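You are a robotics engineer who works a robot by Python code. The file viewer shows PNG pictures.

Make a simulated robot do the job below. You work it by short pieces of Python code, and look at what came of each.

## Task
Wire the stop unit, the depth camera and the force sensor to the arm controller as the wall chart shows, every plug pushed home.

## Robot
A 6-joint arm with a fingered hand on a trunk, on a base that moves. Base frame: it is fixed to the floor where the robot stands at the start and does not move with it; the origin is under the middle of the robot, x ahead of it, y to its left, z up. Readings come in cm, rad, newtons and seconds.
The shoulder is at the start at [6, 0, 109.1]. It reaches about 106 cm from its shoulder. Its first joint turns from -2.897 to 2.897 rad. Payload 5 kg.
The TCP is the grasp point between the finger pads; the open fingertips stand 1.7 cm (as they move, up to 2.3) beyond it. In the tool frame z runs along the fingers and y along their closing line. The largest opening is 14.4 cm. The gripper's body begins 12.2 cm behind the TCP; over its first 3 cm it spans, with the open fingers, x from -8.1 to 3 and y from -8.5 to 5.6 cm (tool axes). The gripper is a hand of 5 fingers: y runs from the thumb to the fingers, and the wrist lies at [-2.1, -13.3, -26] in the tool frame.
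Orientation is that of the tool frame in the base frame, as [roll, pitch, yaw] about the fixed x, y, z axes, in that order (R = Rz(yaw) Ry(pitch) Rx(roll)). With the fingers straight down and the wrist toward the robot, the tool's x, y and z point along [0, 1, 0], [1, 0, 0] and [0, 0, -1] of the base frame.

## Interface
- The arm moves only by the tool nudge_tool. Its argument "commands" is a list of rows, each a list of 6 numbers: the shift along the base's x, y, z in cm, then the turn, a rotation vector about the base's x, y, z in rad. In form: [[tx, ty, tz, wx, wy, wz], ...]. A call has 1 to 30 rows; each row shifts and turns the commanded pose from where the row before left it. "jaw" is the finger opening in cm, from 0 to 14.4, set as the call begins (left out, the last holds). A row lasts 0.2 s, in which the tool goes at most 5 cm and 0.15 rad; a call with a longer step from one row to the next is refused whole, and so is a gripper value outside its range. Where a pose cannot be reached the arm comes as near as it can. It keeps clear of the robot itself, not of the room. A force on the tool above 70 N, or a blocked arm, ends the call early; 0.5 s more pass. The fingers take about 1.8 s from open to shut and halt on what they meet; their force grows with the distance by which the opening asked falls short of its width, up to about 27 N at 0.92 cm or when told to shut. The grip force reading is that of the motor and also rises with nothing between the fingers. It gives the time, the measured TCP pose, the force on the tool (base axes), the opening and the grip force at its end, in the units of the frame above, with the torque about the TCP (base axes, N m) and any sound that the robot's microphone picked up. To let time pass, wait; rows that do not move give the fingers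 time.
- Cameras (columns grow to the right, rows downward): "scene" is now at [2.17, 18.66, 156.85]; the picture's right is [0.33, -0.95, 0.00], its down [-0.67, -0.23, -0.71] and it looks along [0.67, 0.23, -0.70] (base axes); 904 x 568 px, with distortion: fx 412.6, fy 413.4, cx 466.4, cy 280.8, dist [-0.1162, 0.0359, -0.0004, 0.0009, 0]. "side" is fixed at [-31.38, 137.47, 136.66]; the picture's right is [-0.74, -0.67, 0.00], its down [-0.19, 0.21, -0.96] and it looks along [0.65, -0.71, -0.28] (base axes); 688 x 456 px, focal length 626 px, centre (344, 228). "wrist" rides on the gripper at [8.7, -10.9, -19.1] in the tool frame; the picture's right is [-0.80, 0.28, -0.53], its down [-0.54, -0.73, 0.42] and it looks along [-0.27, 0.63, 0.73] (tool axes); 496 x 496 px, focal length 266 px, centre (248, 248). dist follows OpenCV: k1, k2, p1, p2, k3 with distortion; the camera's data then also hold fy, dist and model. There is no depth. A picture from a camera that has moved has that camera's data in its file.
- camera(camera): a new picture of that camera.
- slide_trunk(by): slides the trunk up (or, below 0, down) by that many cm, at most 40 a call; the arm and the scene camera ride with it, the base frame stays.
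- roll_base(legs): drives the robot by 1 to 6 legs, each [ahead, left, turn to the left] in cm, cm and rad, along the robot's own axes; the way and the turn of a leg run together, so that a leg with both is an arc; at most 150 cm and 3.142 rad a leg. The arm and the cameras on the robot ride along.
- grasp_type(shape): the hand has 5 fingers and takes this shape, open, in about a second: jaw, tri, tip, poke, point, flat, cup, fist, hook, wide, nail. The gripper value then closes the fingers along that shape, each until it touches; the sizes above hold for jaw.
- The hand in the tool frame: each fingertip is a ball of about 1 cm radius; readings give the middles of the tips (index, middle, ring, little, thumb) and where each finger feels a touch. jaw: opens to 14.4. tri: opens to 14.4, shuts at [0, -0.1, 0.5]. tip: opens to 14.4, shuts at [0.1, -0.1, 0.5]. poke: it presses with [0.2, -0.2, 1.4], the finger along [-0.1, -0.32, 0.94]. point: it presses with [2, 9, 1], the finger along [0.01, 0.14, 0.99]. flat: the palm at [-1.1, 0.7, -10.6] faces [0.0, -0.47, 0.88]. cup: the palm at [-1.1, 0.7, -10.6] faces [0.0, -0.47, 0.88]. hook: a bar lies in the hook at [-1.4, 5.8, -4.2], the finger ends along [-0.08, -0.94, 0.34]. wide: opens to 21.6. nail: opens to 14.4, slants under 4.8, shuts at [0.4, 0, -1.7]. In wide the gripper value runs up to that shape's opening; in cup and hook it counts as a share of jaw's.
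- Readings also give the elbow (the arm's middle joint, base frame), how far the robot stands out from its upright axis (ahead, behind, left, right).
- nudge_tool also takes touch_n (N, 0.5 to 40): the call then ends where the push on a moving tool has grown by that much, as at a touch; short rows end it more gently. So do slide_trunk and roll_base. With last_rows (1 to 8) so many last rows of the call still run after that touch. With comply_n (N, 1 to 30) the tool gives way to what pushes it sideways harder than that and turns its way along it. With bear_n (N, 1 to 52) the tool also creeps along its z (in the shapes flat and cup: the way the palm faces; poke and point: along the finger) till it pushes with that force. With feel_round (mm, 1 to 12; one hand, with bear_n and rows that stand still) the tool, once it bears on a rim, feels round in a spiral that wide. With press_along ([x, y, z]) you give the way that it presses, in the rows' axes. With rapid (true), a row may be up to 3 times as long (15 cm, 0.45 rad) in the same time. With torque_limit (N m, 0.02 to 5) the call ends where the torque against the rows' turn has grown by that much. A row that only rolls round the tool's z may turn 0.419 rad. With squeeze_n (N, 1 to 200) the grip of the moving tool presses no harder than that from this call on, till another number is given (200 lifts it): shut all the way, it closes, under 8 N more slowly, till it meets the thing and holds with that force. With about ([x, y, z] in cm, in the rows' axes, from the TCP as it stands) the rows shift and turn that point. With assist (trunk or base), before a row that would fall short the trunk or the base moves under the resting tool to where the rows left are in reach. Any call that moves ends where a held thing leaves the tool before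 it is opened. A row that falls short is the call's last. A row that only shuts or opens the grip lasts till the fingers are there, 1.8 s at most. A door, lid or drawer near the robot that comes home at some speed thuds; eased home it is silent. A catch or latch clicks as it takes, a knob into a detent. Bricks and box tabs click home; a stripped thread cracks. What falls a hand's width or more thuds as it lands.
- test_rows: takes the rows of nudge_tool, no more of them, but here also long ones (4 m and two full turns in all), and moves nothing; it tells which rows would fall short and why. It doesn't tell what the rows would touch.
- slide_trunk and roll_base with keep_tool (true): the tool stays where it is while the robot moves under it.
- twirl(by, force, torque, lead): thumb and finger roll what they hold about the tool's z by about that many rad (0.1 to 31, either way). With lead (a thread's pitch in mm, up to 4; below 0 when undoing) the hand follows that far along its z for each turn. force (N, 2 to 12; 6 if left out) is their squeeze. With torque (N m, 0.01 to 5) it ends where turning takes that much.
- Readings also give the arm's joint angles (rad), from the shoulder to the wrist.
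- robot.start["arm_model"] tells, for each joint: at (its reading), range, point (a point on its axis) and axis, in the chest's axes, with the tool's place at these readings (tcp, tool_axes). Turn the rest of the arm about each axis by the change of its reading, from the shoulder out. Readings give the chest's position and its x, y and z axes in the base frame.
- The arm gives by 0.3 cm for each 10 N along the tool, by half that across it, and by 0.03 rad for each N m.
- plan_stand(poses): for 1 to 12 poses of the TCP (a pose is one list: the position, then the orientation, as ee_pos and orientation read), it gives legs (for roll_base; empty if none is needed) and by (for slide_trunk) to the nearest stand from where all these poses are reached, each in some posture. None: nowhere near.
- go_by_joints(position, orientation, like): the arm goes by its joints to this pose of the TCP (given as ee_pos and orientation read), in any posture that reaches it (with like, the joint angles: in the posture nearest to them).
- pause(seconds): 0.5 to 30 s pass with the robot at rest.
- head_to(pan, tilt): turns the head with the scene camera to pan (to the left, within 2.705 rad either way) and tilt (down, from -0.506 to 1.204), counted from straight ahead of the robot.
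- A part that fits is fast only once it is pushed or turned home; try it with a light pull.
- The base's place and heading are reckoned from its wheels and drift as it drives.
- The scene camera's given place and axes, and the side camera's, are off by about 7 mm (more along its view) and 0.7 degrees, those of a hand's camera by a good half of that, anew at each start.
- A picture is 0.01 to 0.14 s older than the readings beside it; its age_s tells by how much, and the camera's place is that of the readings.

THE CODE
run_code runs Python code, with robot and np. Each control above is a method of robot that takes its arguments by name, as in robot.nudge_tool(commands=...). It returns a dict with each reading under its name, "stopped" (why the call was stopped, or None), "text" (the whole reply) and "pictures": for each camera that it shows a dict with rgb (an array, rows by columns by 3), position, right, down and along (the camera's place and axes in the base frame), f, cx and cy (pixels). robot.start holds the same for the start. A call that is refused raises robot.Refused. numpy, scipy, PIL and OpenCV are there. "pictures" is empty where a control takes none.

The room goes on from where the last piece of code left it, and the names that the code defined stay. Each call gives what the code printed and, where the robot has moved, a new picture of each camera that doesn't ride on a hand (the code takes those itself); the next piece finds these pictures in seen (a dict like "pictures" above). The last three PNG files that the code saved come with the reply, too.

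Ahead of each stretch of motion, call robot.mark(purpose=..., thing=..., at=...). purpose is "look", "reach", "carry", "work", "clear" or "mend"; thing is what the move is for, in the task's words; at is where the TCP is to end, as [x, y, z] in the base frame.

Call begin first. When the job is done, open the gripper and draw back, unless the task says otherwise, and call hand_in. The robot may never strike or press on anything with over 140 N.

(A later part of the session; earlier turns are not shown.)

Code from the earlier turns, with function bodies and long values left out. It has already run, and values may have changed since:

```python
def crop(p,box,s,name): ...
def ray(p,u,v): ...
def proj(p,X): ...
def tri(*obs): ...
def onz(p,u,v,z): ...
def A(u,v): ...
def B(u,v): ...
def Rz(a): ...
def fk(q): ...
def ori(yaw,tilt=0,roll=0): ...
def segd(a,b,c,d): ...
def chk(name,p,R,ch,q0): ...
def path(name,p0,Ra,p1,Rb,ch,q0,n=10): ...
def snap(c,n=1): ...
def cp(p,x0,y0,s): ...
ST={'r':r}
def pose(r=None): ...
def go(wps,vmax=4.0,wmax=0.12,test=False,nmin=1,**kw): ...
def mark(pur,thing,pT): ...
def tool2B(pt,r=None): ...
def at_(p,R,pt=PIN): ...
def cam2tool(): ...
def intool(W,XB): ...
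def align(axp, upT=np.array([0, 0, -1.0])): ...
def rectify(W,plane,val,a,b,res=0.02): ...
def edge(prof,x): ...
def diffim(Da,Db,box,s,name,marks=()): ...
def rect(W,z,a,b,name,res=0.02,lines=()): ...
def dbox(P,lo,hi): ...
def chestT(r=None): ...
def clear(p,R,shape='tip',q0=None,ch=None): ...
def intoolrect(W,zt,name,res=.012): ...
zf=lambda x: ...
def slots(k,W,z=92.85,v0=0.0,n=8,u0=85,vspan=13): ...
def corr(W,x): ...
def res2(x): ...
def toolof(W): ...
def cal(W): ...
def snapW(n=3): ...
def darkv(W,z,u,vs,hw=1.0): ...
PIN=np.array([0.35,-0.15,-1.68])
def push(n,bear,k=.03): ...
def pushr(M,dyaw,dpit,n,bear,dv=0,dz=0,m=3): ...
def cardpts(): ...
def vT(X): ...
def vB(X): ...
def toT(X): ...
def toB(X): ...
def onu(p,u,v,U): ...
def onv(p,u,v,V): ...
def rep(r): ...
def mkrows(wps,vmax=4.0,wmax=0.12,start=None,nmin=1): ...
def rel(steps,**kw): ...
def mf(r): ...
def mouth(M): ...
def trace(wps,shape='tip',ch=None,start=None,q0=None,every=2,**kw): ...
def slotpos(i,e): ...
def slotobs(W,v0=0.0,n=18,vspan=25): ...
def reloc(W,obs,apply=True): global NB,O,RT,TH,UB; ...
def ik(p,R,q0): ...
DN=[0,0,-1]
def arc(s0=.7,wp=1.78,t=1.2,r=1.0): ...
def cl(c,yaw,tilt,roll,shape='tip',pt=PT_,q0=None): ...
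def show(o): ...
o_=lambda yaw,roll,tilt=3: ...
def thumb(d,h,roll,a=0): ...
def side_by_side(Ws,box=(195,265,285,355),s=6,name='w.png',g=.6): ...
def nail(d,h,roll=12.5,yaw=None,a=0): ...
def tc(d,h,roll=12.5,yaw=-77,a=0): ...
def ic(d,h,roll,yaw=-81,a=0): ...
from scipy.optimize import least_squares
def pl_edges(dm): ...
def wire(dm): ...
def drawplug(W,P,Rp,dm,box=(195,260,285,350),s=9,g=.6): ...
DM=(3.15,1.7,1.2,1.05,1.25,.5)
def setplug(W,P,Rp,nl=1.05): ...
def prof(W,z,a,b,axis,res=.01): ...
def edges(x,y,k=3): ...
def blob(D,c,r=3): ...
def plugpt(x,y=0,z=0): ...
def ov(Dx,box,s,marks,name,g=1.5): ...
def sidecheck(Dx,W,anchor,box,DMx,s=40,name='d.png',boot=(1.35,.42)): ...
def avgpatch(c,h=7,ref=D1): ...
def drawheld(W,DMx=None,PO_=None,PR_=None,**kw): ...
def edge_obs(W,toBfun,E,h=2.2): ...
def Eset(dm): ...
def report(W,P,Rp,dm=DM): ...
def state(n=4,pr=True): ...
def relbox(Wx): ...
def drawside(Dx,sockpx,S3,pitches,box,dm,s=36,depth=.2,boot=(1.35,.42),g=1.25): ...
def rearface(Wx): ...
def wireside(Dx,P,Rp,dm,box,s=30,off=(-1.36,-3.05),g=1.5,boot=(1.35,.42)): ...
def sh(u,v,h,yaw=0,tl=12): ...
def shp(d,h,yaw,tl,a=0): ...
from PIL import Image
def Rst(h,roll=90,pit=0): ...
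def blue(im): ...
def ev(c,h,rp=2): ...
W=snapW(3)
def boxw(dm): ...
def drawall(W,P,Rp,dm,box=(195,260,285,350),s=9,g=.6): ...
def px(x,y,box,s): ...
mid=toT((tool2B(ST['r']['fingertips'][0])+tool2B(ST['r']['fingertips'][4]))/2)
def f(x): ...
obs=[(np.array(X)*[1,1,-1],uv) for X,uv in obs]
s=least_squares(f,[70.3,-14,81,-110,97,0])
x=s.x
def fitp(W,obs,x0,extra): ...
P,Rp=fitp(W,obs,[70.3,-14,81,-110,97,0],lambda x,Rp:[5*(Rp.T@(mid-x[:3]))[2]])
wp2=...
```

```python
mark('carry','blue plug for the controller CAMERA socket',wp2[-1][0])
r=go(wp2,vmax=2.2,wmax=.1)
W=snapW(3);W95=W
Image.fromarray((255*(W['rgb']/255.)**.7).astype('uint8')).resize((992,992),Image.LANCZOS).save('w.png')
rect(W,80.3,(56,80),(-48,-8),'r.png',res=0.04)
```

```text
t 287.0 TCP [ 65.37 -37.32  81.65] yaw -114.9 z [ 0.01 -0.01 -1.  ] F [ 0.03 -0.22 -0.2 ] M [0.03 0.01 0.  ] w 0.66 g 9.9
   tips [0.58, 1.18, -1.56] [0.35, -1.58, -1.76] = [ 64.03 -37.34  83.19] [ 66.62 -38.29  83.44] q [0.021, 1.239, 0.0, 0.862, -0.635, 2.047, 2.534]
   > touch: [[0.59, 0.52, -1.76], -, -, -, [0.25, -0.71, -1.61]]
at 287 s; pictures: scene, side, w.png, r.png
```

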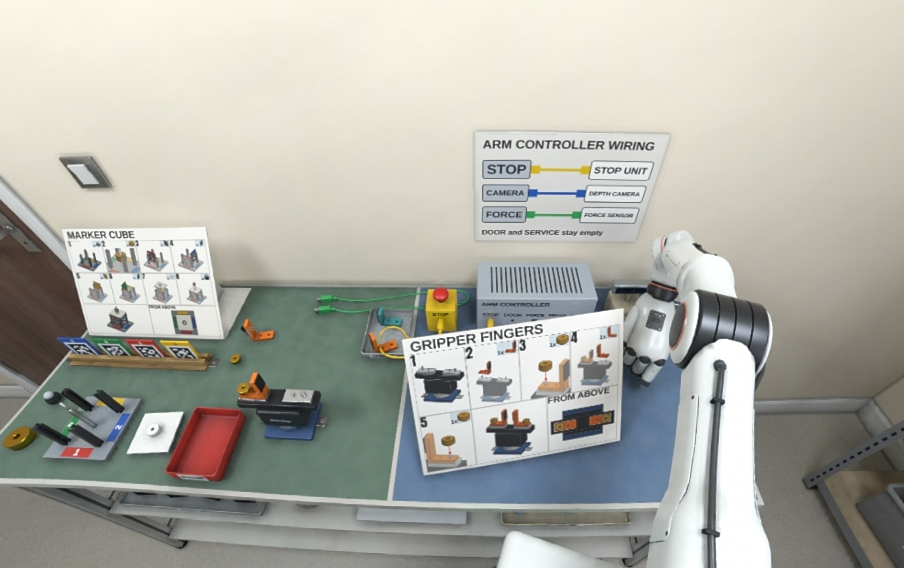

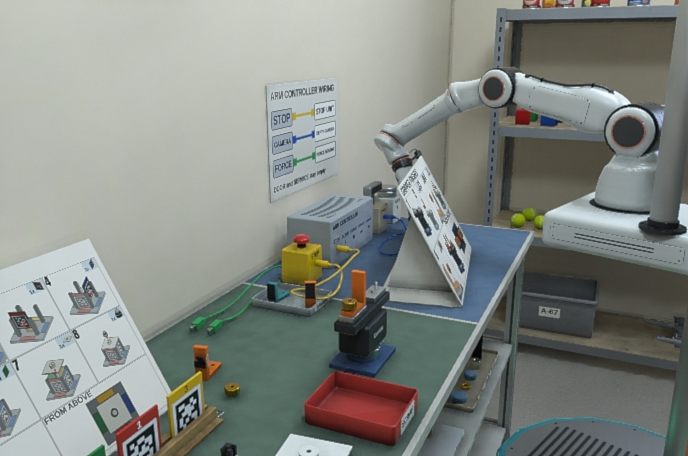

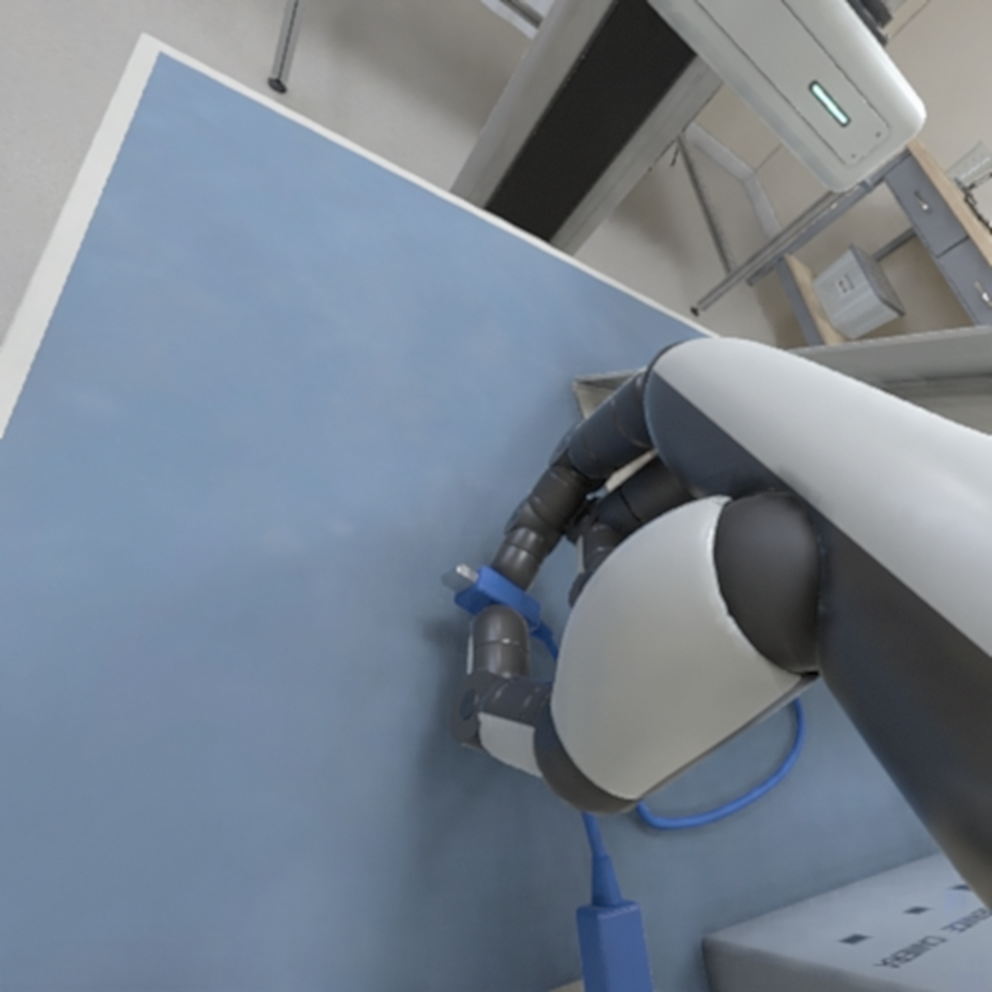

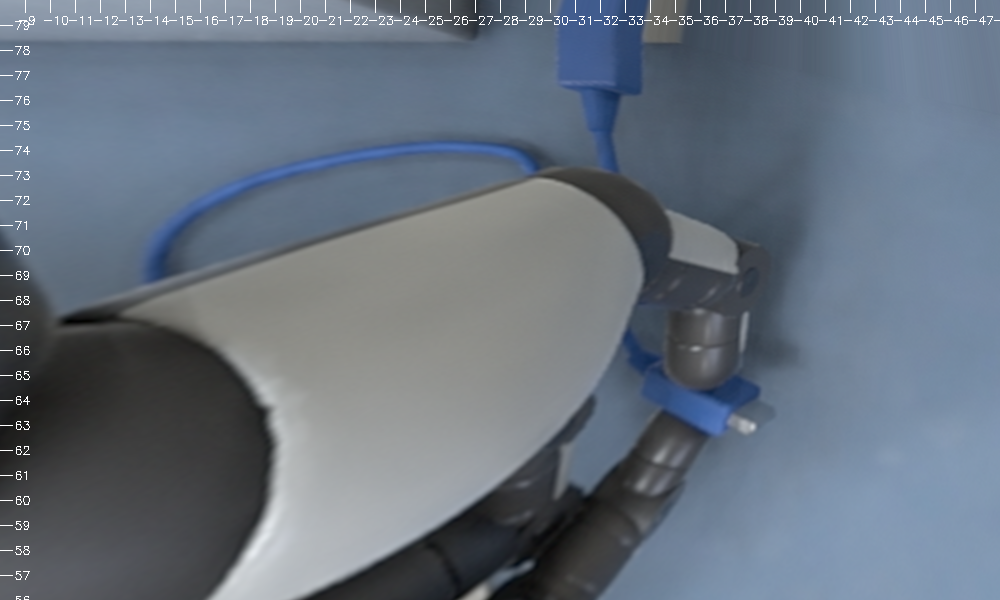

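```python
wp=[at_([64.7,-40,82.9],o_(-120,0,0)),at_([64.6,-41.3,82.1],o_(-124,0,0))]
q=trace(wp,'nail',vmax=2,every=3)
mark('carry','blue plug for the controller CAMERA socket',at_([64.6,-41.3,81.3],o_(-124,0,0))[0])
r=go(wp,vmax=1.8,wmax=.1)
r=rel([[0,0,-.3]]*3+[[0,0,-.15]],touch_n=2.5)
W=snapW(3)
crop(W,(150,220,370,440),4.5,'w.png')
rect(W,80.3,(56,80),(-48,-8),'r.png',res=0.04)
```

```text
0 [ 65.2 -37.7  81.6] [ 0.03  1.24  0.    0.86 -0.63  2.05  2.54] err 0.0 card 6.7 10 box 5.5 2 wall 12.5
3 [ 64.7 -40.7  80.7] [ 0.09  1.31  0.    0.76 -0.63  2.12  2.56] err 0.0 card 9.1 10 box 5.2 2 wall 13.3
4 [ 64.7 -41.   80.4] [ 0.1   1.32  0.    0.74 -0.63  2.12  2.56] err 0.0 card 9.5 10 box 5.1 2 wall 13.4
t 289.1 TCP [ 64.66 -40.74  80.49] yaw -124.0 z [-0.    0.01 -1.  ] F [-0.95 -0.01 -1.  ] M [ 0.02 -0.01 -0.01] w 0.66 g 9.9
   tips [0.58, 1.18, -1.56] [0.35, -1.58, -1.76] = [ 63.36 -40.57  82.05] [ 65.78 -41.93  82.24] q [0.101, 1.33, 0.0, 0.726, -0.634, 2.142, 2.55]
   > touch: [[0.5, 0.5, -1.62], -, -, -, [0.44, -0.65, -1.72]]
t 290.9 TCP [ 64.65 -40.92  79.59] yaw -124.0 z [-0.    0.01 -1.  ] F [-0.16  0.16  0.5 ] M [ 0.   -0.03  0.  ] w 0.72 g 9.9
   tips [0.58, 1.18, -1.56] [0.35, -1.58, -1.76] = [ 63.35 -40.75  81.15] [ 65.77 -42.1   81.34] q [0.101, 1.351, 0.0, 0.707, -0.632, 2.136, 2.55]
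   > touch: [[0.52, 0.54, -1.77], -, -, -, [0.35, -0.69, -1.62]]
   > stopped in row 4: the force on the tool changed by as much as was asked; the commanded pose now lies on the row's line, as far along as the tool got
at 291 s; pictures: scene, side, w.png, r.png
```

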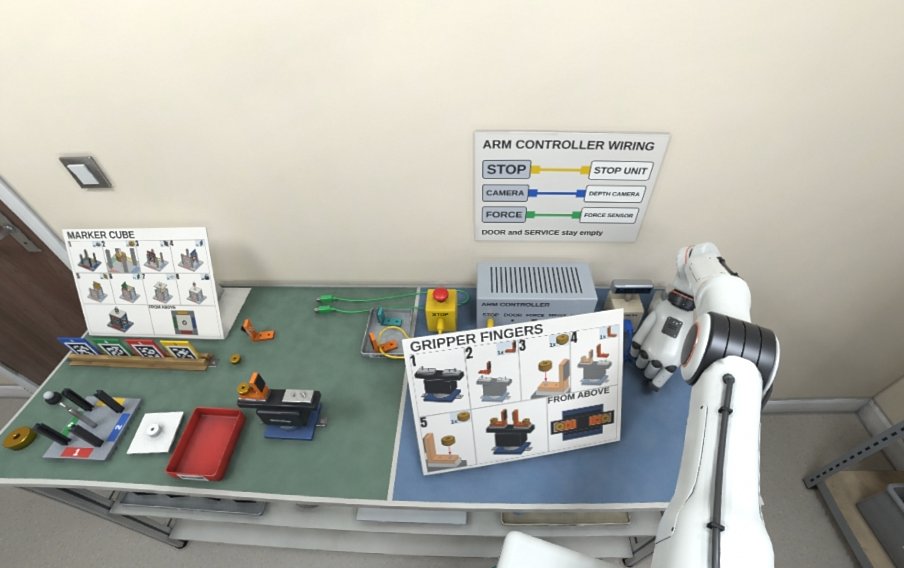

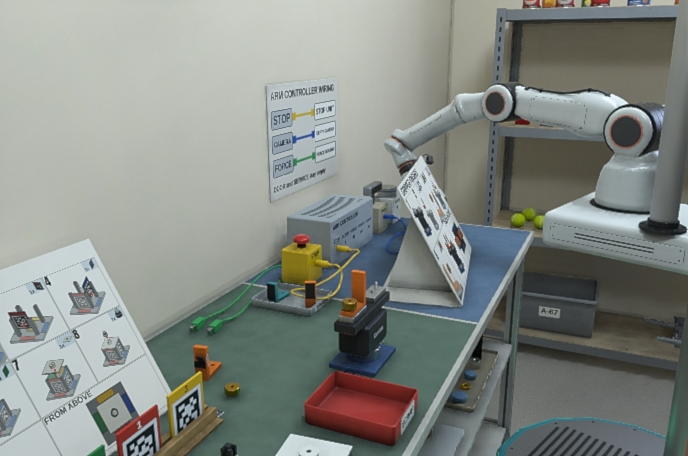

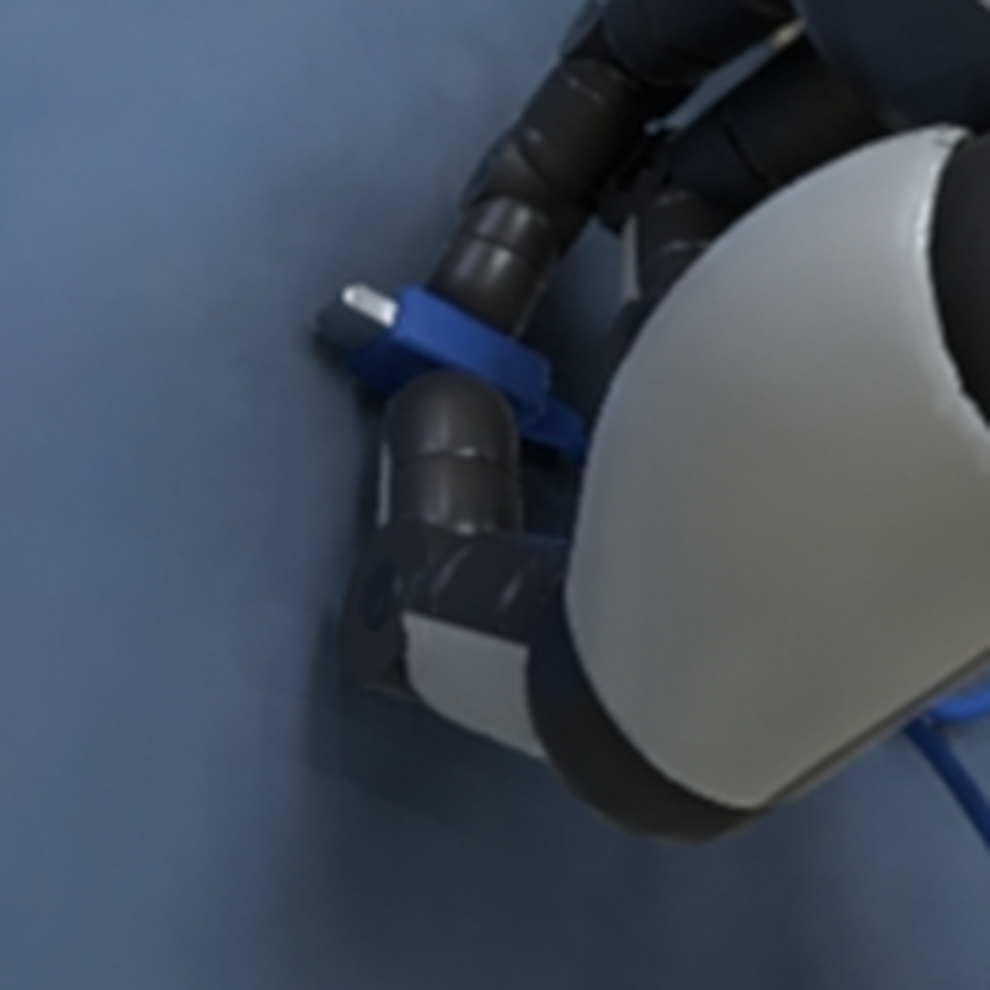

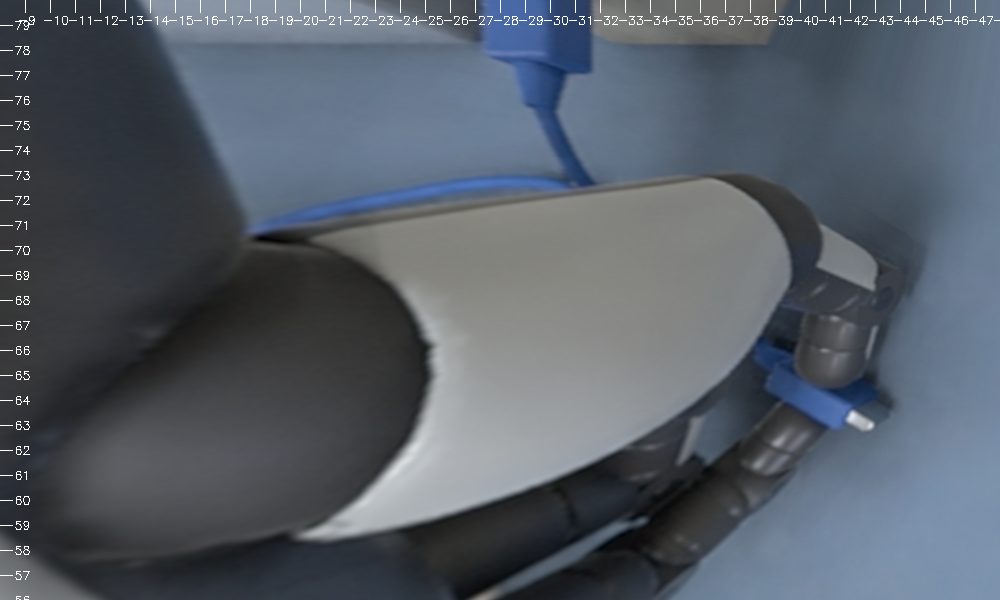

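```python
mark('work','tip the blue plug onto its wide face',pose()[0])
r=rel([[0,0,0],[0,0,.15],[0,0,.15]],jaw=2.3)
W=snapW(3);W96=W
rect(W,81.74,(60,69),(-46,-37),'r.png',res=0.01)
crop(W,(180,250,300,370),8,'w.png')
```

```text
t 293.0 TCP [ 64.65 -40.84  79.83] yaw -124.0 z [ 0.    0.01 -1.  ] F [ 0.2  -0.38 -0.4 ] M [-0.02  0.01  0.03] w 2.3 g 0.0
   tips [0.44, 2.19, -1.62] [0.28, -2.33, -1.79] = [ 62.58 -39.99  81.46] [ 66.42 -42.39  81.61] q [0.101, 1.34, 0.0, 0.719, -0.63, 2.133, 2.553]
at 293 s; pictures: scene, side, r.png, w.png
```

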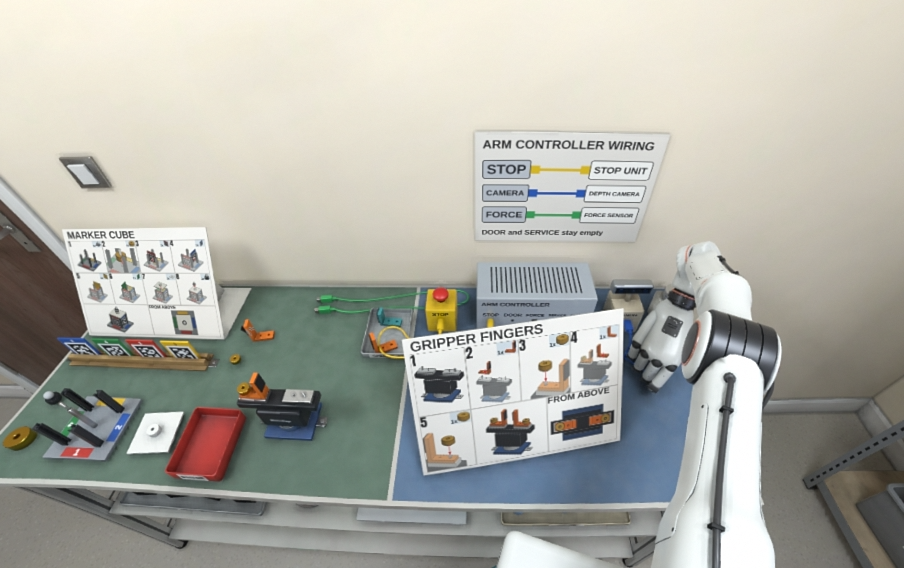

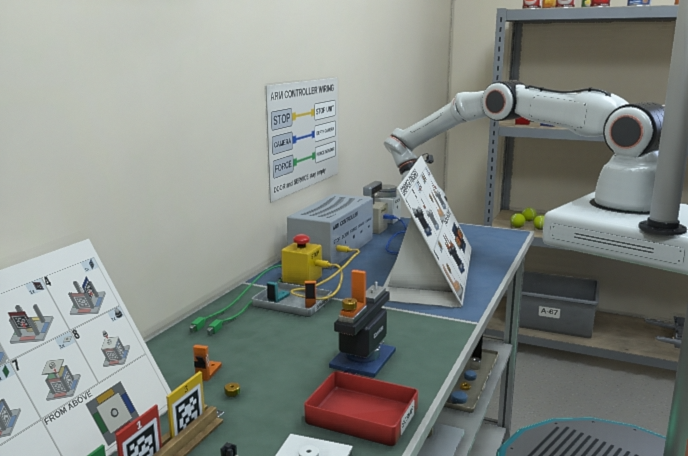

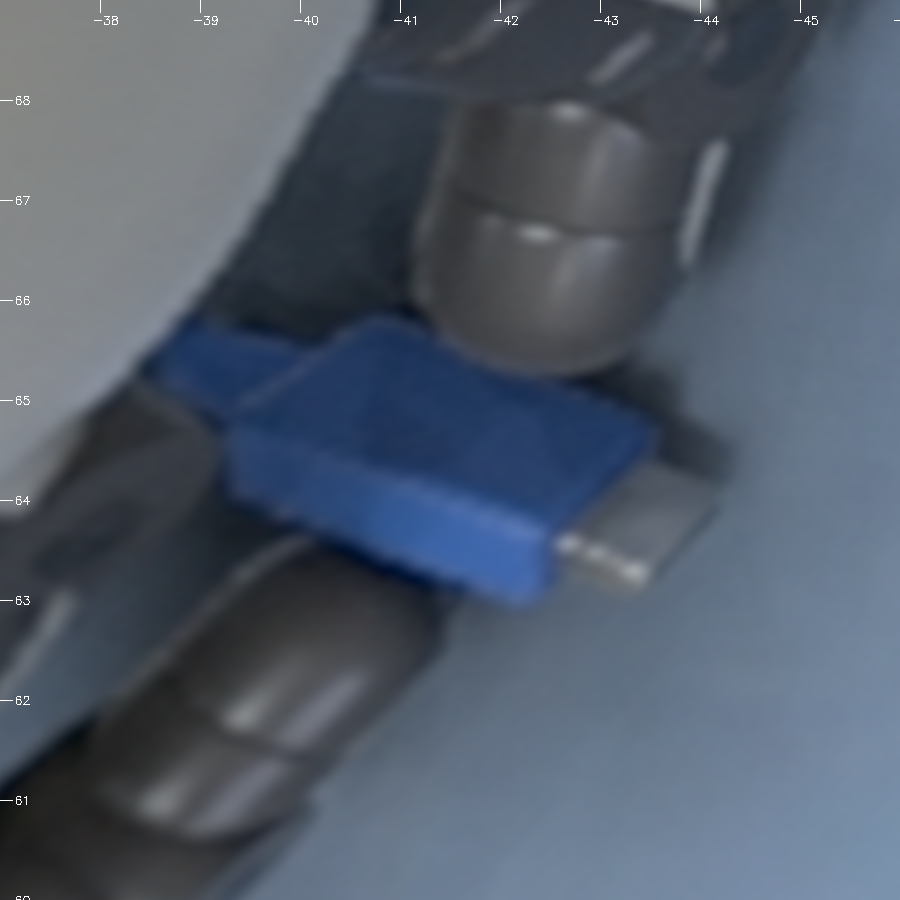

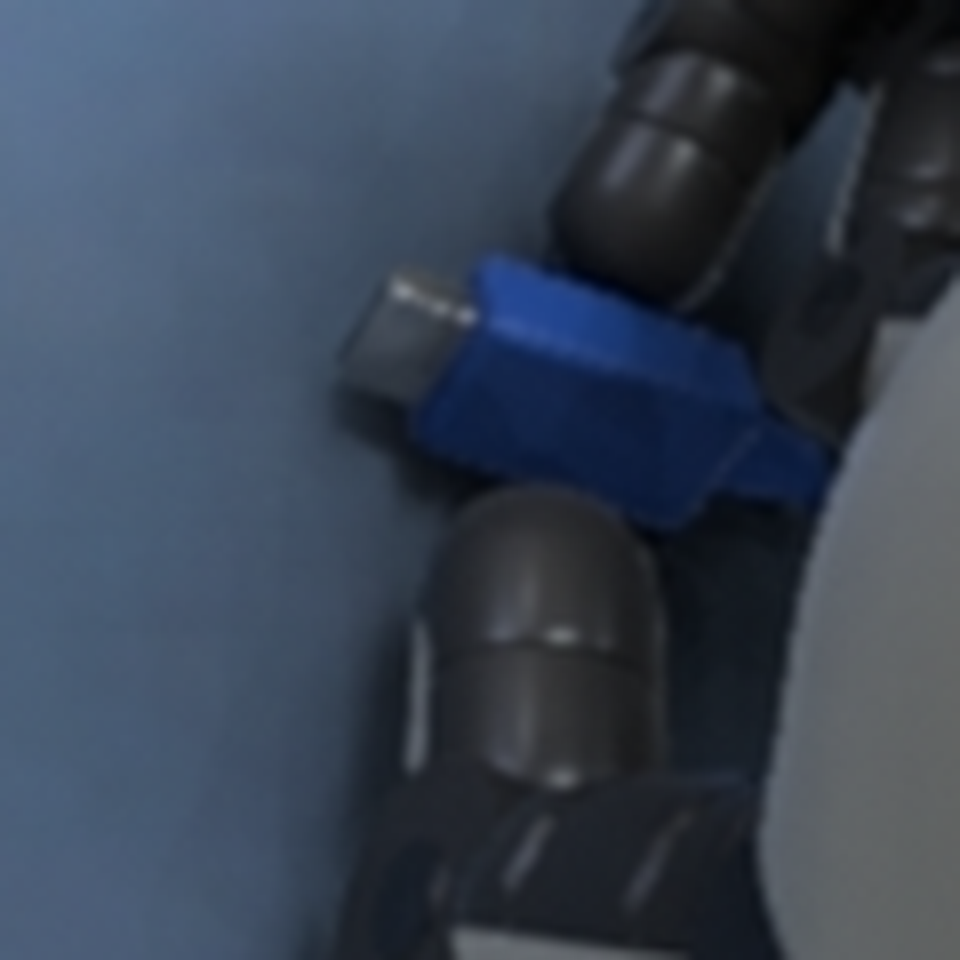

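```python
bx=(180,250,300,370)
obs=[([0,.85,.6],px(488,250,bx,8)),([0,.85,-.6],px(478,325,bx,8)),([0,-.85,-.6],px(408,440,bx,8)),([-3.15,-.85,-.6],px(678,532,bx,8)),([-3.15,.85,-.6],px(765,415,bx,8)),([-3.15,.85,.6],px(738,343,bx,8))]
def low(x,Rp): return min((x[:3]+Rp@[a,b,c])[2] for a in (0,-3.15) for b in (-.85,.85) for c in (-.6,.6))
P,Rp=fitp(W,obs,[63.7,-42.7,81,-115,115,0],lambda x,Rp:[20*(low(x,Rp)-80.0)])
Image.fromarray(drawall(W,P,Rp,DM,box=(205,265,295,335),s=11)).save('w.png')
```

```text
[  63.61  -42.55   81.02 -113.29  115.62    4.91] [-1.2 -0.7  1.  -0.2 -0.1  0.4  0.1 -0.  -0.2  0.7  0.6 -0.3 -0.1]
at 293 s; pictures: w.png
```

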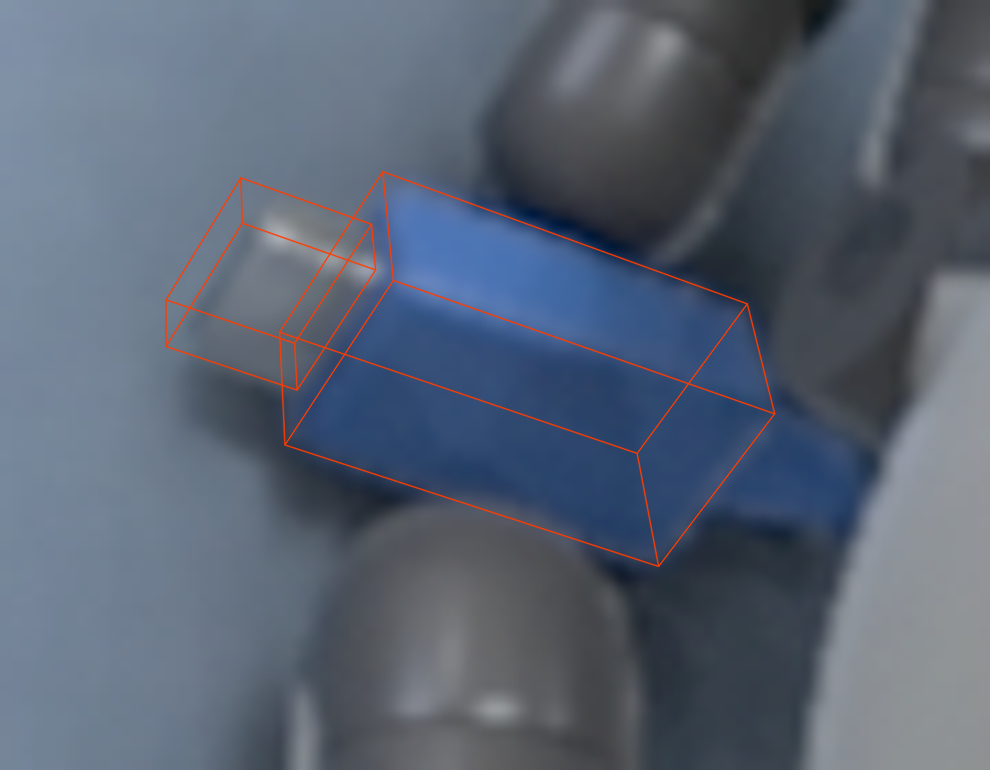

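```python
h=-113.3;a_=np.array([np.cos(np.radians(h)),np.sin(np.radians(h)),0]);n_=np.array([-a_[1],a_[0],0])
PV=P+Rp@[-1.7,-.85,.6];print(PV);PV[2]=80.04
print('PIN now',(toT(tool2B(PIN))-PV)@n_,(toT(tool2B(PIN))-PV)@a_)
wp=[at_(PV-.2*n_+[0,0,1.85],o_(-119,-1,1)),at_(PV-.95*n_+[0,0,2.0],o_(-115,-1.3,2))]
r=go(wp,vmax=.35,wmax=.04,jaw=3.0)
W=snapW(3);W97=W
rect(W,81.24,(59,68),(-46,-37),'r.png',res=0.01)
crop(W,(180,250,300,370),8,'w.png')
```

```text
[ 64.15 -40.84  80.14]
PIN now 0.536781516385971 0.18435206060772233
t 294.8 TCP [ 63.2  -40.31  80.46] yaw -115.3 z [-0.03 -0.02 -1.  ] F [-0.2   0.38  0.3 ] M [-0.02 -0.03  0.  ] w 2.69 g 0.1
   tips [0.33, 2.45, -1.59] [0.31, -2.68, -1.82] = [ 60.9  -39.52  82.11] [ 65.55 -41.69  82.24] q [0.059, 1.278, 0.0, 0.834, -0.702, 2.089, 2.499]
at 295 s; pictures: scene, side, r.png, w.png
```

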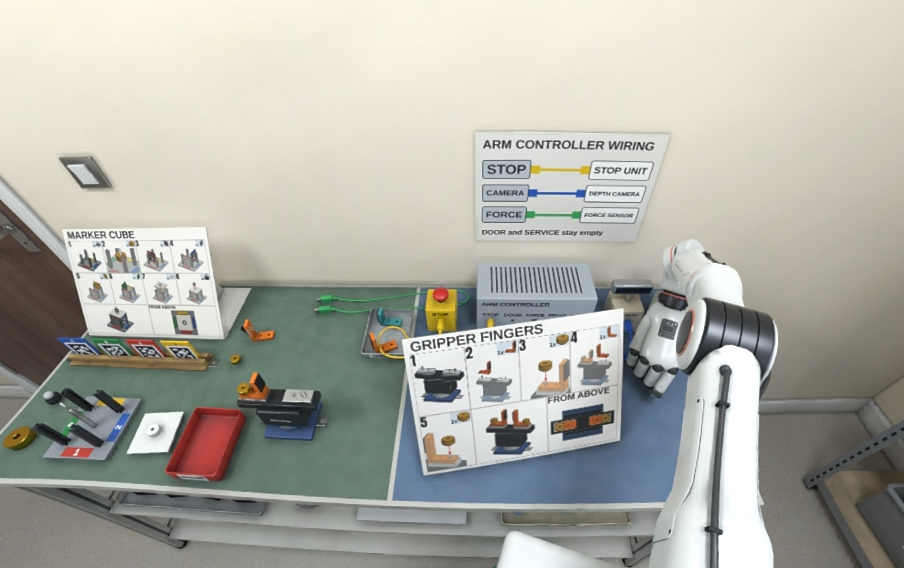

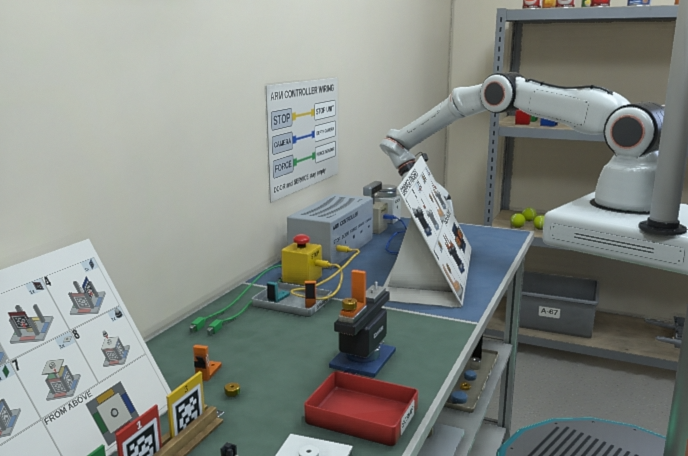

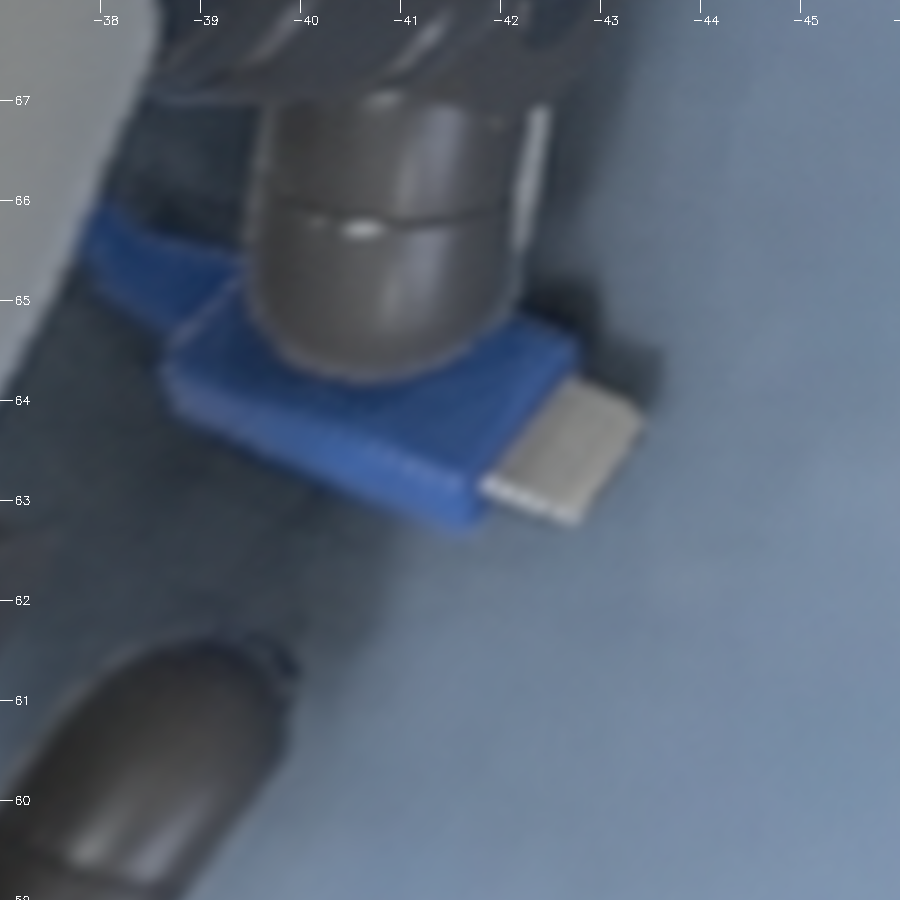

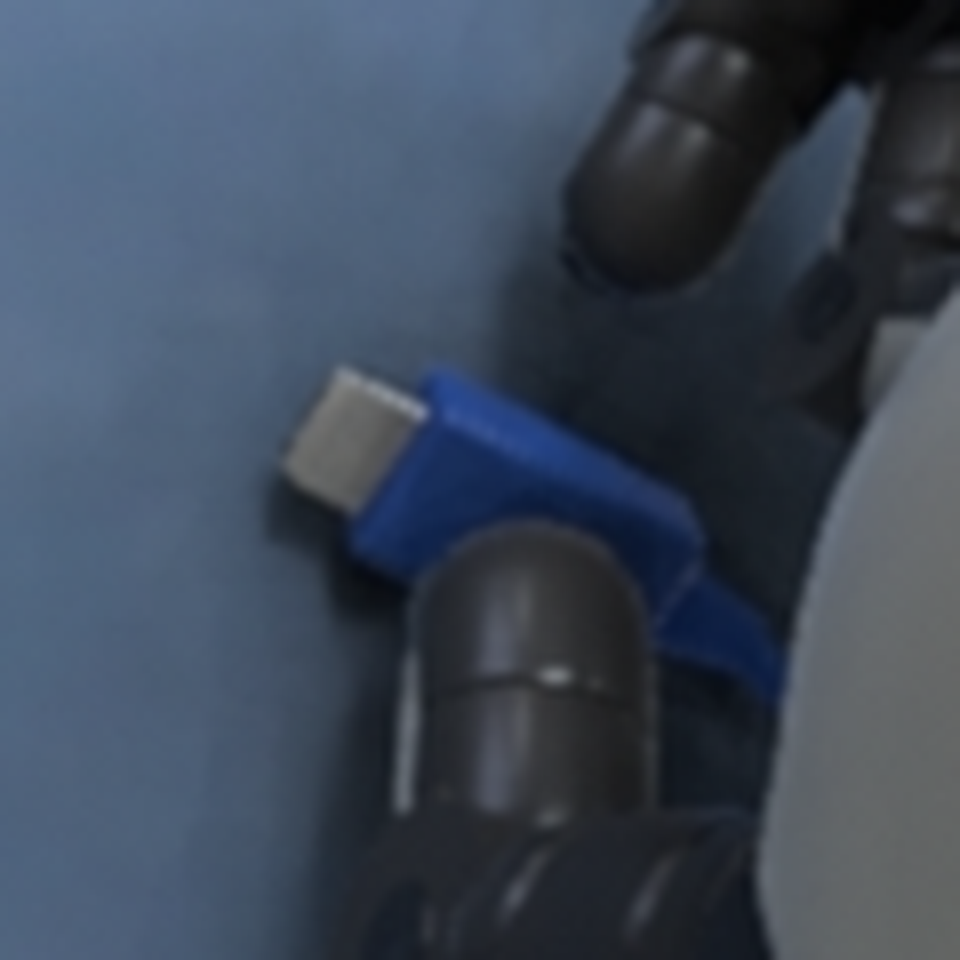

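```python
obs=[([0,.85,.6],px(432,360,bx,8)),([0,.85,-.6],px(440,410,bx,8)),([0,-.85,-.6],px(345,545,bx,8)),([-3.15,.85,-.6],px(706,560,bx,8)),([-3.15,.85,.6],px(690,497,bx,8))]
P,Rp=fitp(W,obs,[63.5,-42.5,81,-115,125,0],lambda x,Rp:[20*(low(x,Rp)-80.04)])
Image.fromarray(drawall(W,P,Rp,DM,box=(205,280,295,350),s=11)).save('w.png')
T=toT(tool2B(ST['r']['fingertips'][4]));print('thumb in plug',Rp.T@(T-P),'pivot',P+Rp@[-1.7,-.85,.6])
```

```text
[  63.5   -42.19   81.08 -115.29  128.32    1.73] [ 0.2 -0.5 -0.1  0.  -0.1  0.3  0.2 -0.1 -0.2  0.2 -0. ]
thumb in plug [-1.36 -0.14 -1.98] pivot [ 64.29 -40.64  80.09]
at 295 s; pictures: w.png
```

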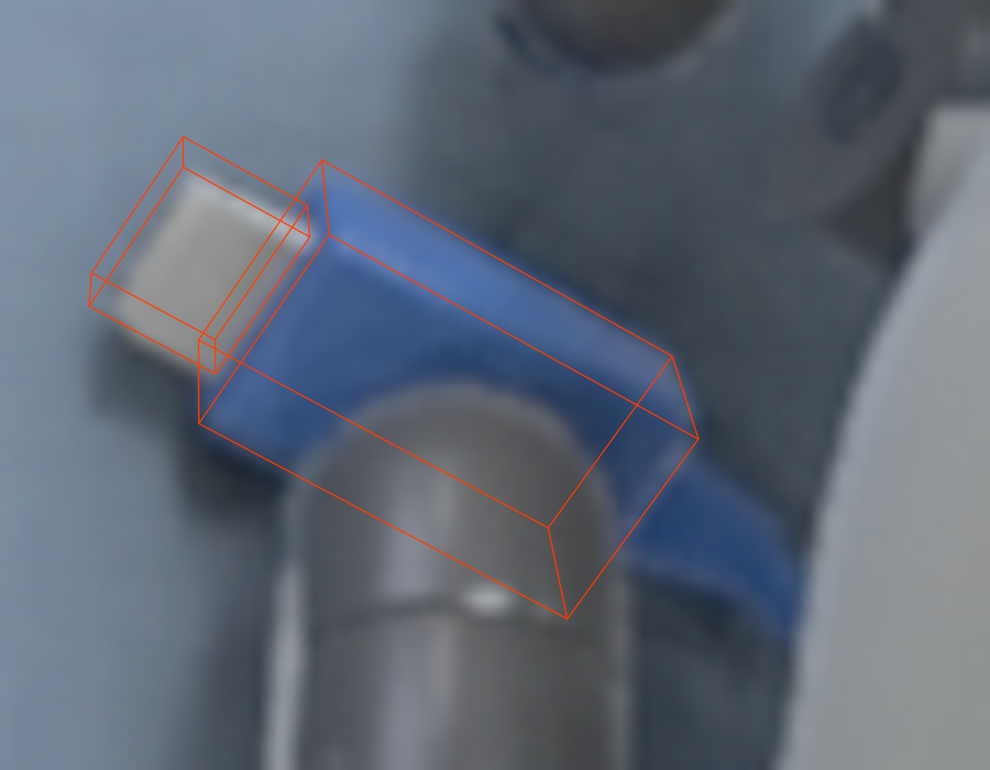

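```python
h=-115.3;a_=np.array([np.cos(np.radians(h)),np.sin(np.radians(h)),0]);n_=np.array([-a_[1],a_[0],0])
PV=P+Rp@[-1.8,-.85,.6];PV[2]=80.04
TB=np.array([.31,-2.42,-1.76]);Rg=o_(h,-1.3,2.5)
def tb(n,hh): return at_(PV+n*n_+[0,0,hh],Rg,TB)
print(((toT(tool2B(TB))-PV)@n_),(toT(tool2B(TB))-PV)@a_)
r=go([tb(1.95,1.8),tb(2.1,1.3),tb(1.95,1.17),tb(1.3,1.48),tb(.6,1.78)],vmax=.3,wmax=.04,jaw=2.25,touch_n=4)
T=toT(tool2B(ST['r']['fingertips'][4]))-PV;print('thumb n,h',T@n_,T[2])
W=snapW(3);W98=W
rect(W,81.24,(59,68),(-46,-37),'r.png',res=0.01)
crop(W,(180,250,300,370),8,'w.png')
```

```text
1.3211676539000399 0.5090664007913532
t 297.6 TCP [ 62.82 -39.6   80.26] yaw -115.3 z [-0.04 -0.03 -1.  ] F [ 0.38 -0.12  0.7 ] M [ 0.02 -0.03  0.  ] w 2.23 g 0.0
   tips [0.31, 2.21, -1.45] [0.28, -2.22, -1.8] = [ 60.74 -38.89  81.76] [ 64.77 -40.74  82.03] q [0.049, 1.262, 0.0, 0.876, -0.681, 2.053, 2.534]
thumb n,h 0.47233879711365534 1.9890297313850454
at 298 s; pictures: scene, side, r.png, w.png
```

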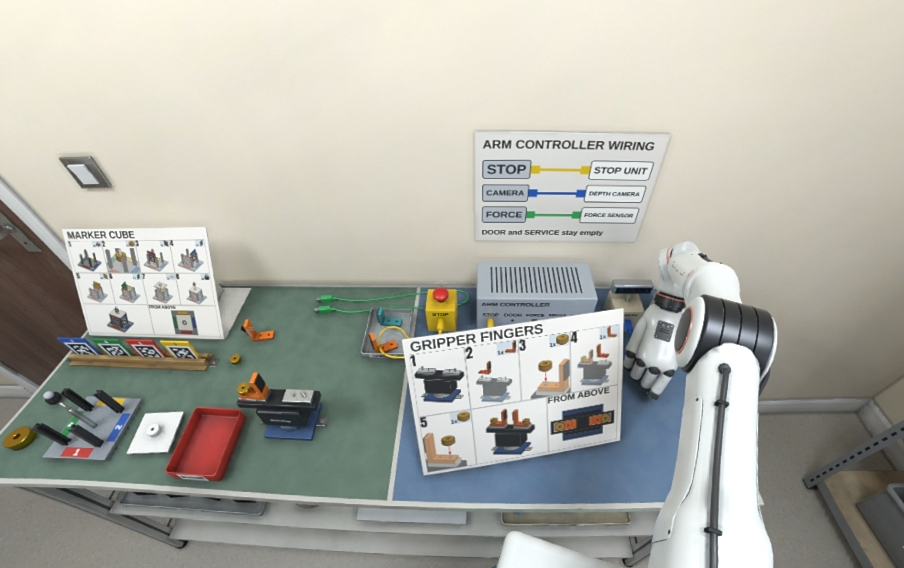

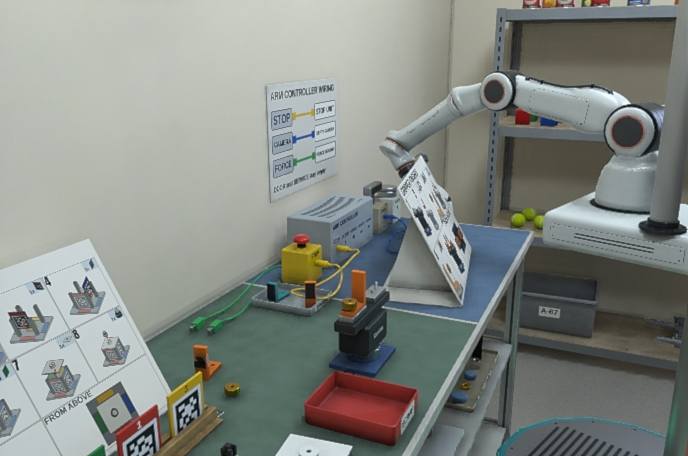

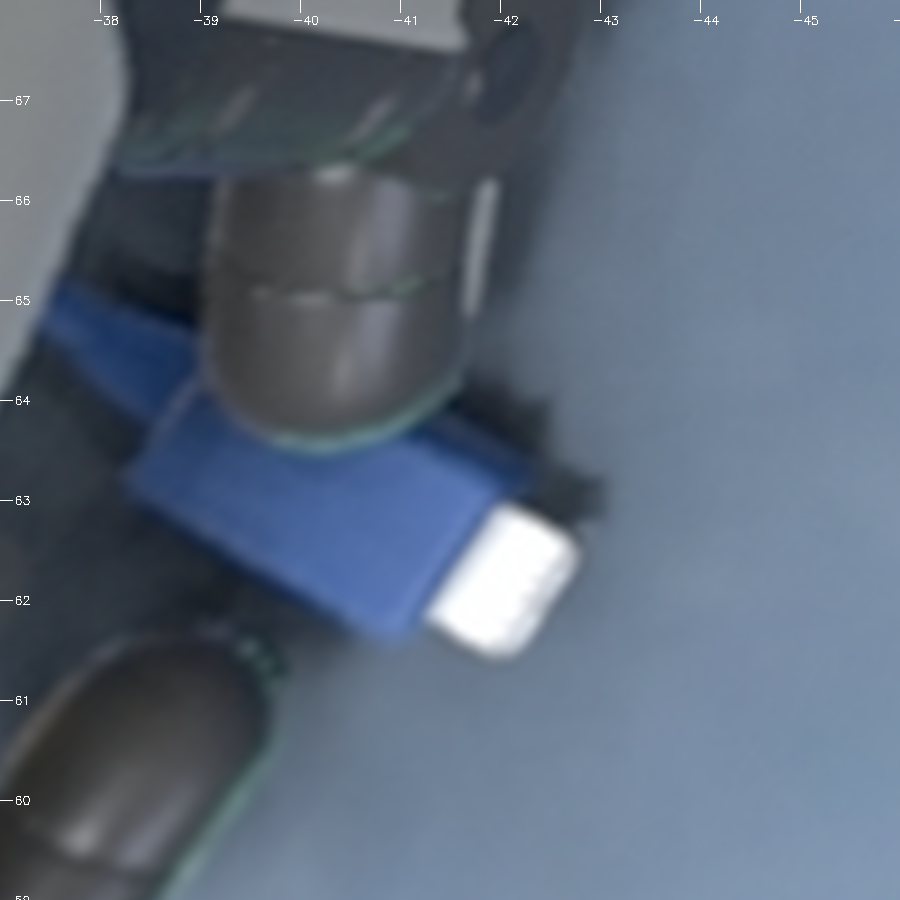

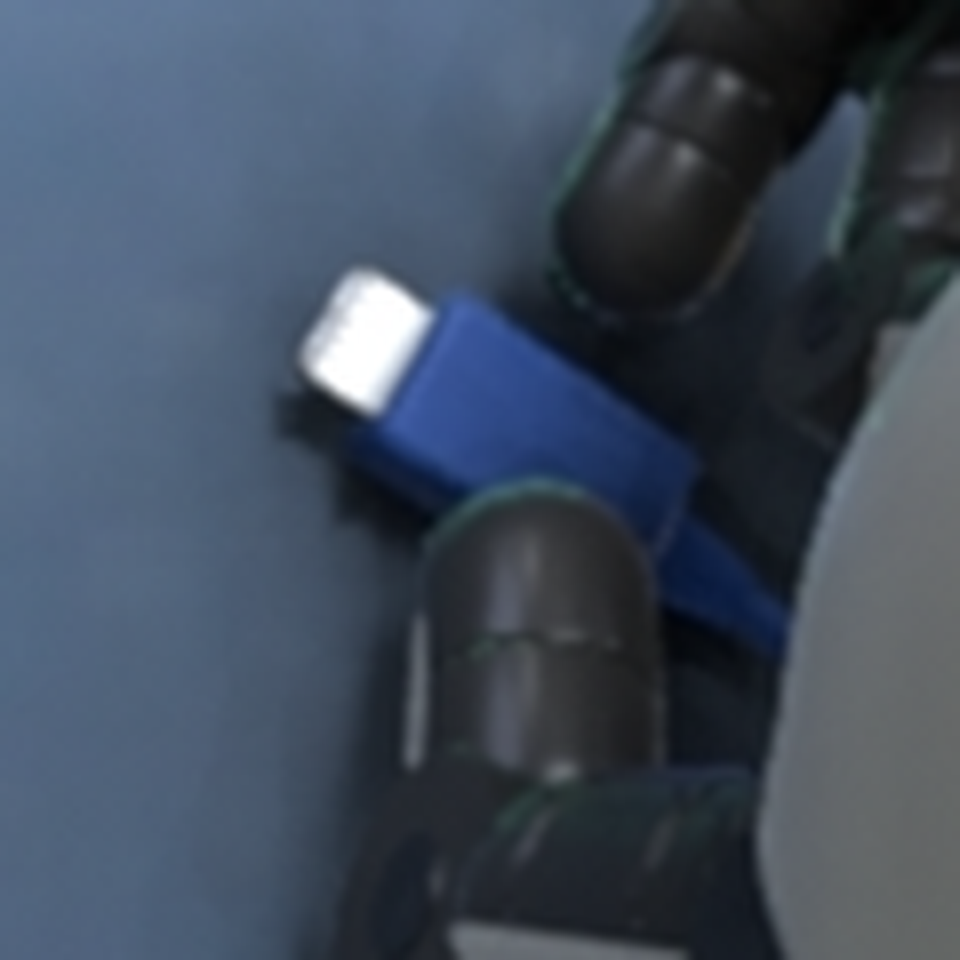

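```python
obs=[([0,.85,-.6],px(458,288,bx,8)),([0,-.85,-.6],px(378,422,bx,8)),([0,-.85,.6],px(346,440,bx,8)),([-3.15,.85,-.6],px(705,463,bx,8)),([1.05,.55,-.2],px(360,260,bx,8)),([1.05,-.55,-.2],px(293,365,bx,8))]
P,Rp=fitp(W,obs,[62.5,-41.5,80.8,-120,170,0],lambda x,Rp:[20*(low(x,Rp)-80.04)])
Image.fromarray(drawall(W,P,Rp,DM,box=(205,270,295,340),s=11)).save('w.png')
T=toT(tool2B(ST['r']['fingertips'][4]));I=toT(tool2B(ST['r']['fingertips'][0]));print('thumb in plug',Rp.T@(T-P),'index',Rp.T@(I-P),'pivot',P+Rp@[-1.7,-.85,.6])
print(toT(toolof(W)[0]),pose()[0])
```

```text
[  62.26  -41.46   80.83 -121.19  165.49    0.23] [ 0.8 -0.   0.2  1.3 -0.7  0.6  0.6 -0.2 -1.  -0.1  0.2 -1.7 -0.2]
thumb in plug [-1.92 -1.42 -1.6 ] index [-1.42  2.78 -0.24] pivot [ 63.72 -40.35  80.04]
[ 62.85 -39.59  80.13] [ 62.82 -39.6   80.26]
at 298 s; pictures: w.png
```

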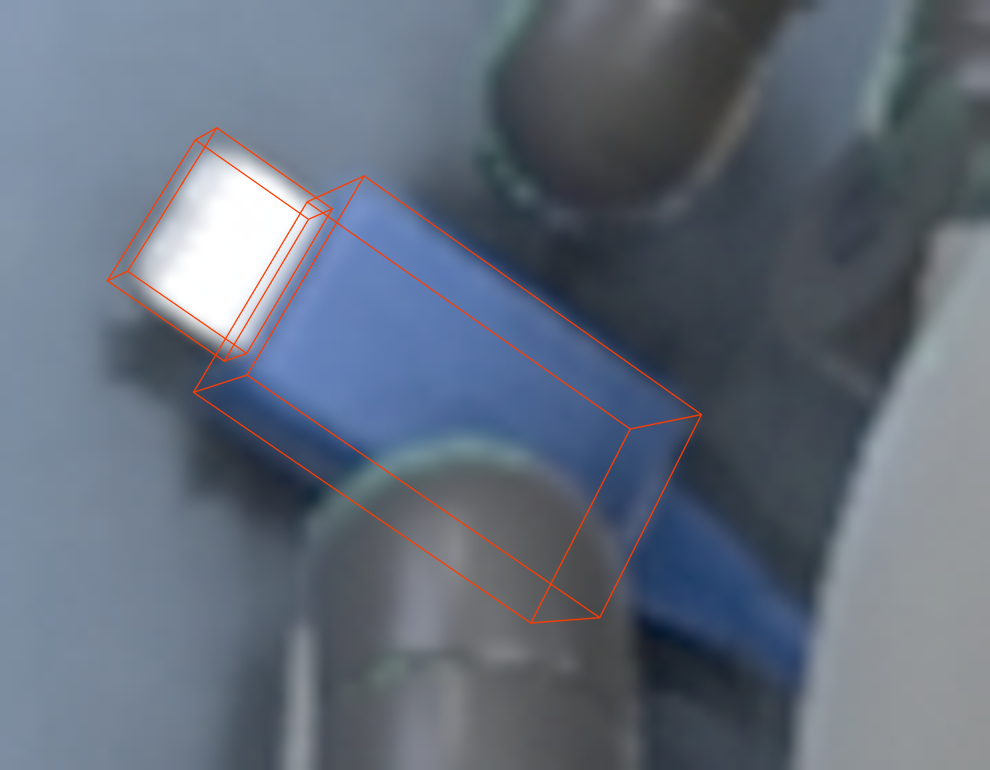

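```python
h=-120.5;a_=np.array([np.cos(np.radians(h)),np.sin(np.radians(h)),0]);n_=np.array([-a_[1],a_[0],0])
PV=P+Rp@[-1.85,-.85,.6];PV[2]=80.04
TB=np.array([.31,-2.33,-1.76]);Rg=o_(h,-1.3,2.5)
print(((toT(tool2B(TB))-PV)@n_),(toT(tool2B(TB))-PV)@a_,toT(tool2B(TB))[2]-80.04)
mark('reach','blue plug for the controller CAMERA socket',tb(1.1,1.1)[0])
r=go([tb(1.15,1.48)],vmax=.25,wmax=.05)
r=rel([[0,0,0]],jaw=0,squeeze_n=4)
Wa=snapW(2)
r=rel([[0,0,-.1]]*3+[[0,0,0]]*4,bear_n=4,press_along=DN)
W=snapW(3);W99=W
side_by_side([Wa,W],box=(205,270,295,345),s=8)
```

```text
1.2142813490879074 -0.025777008238562917 1.9483518313528663
t 298.6 TCP [ 62.77 -39.34  79.65] yaw -120.4 z [-0.05 -0.02 -1.  ] F [-0.15 -0.79 -0.1 ] M [ 0.01 -0.04  0.  ] w 2.23 g 0.1
   tips [0.31, 2.21, -1.45] [0.28, -2.22, -1.8] = [ 60.78 -38.46  81.18] [ 64.63 -40.67  81.39] q [0.065, 1.29, 0.0, 0.84, -0.648, 2.08, 2.581]
t 299.8 TCP [ 62.79 -39.34  79.67] yaw -120.4 z [-0.05 -0.02 -1.  ] F [ 0.16 -0.16 -0.3 ] M [0.01 0.02 0.  ] w 1.44 g 3.9
   tips [0.4, 1.6, -1.67] [0.32, -1.91, -1.77] = [ 61.29 -38.84  81.4 ] [ 64.36 -40.55  81.39] q [0.065, 1.288, 0.0, 0.841, -0.648, 2.079, 2.58]
   > touch: [[0.39, 0.76, -1.62], -, -, -, [0.17, -0.93, -1.7]]
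t 301.4 TCP [ 62.71 -39.34  79.28] yaw -120.4 z [-0.05 -0.02 -1.  ] F [-0.55  0.91  3.5 ] M [-0.04 -0.01  0.  ] w 1.47 g 4.1
   tips [0.36, 1.65, -1.7] [0.26, -1.82, -1.98] = [ 61.18 -38.78  81.04] [ 64.24 -40.45  81.21] q [0.065, 1.297, 0.0, 0.833, -0.646, 2.077, 2.583]
   > touch: [[0.48, 0.92, -1.51], -, -, -, [0.29, -0.87, -1.8]]
at 301 s; pictures: scene, side, w.png
```

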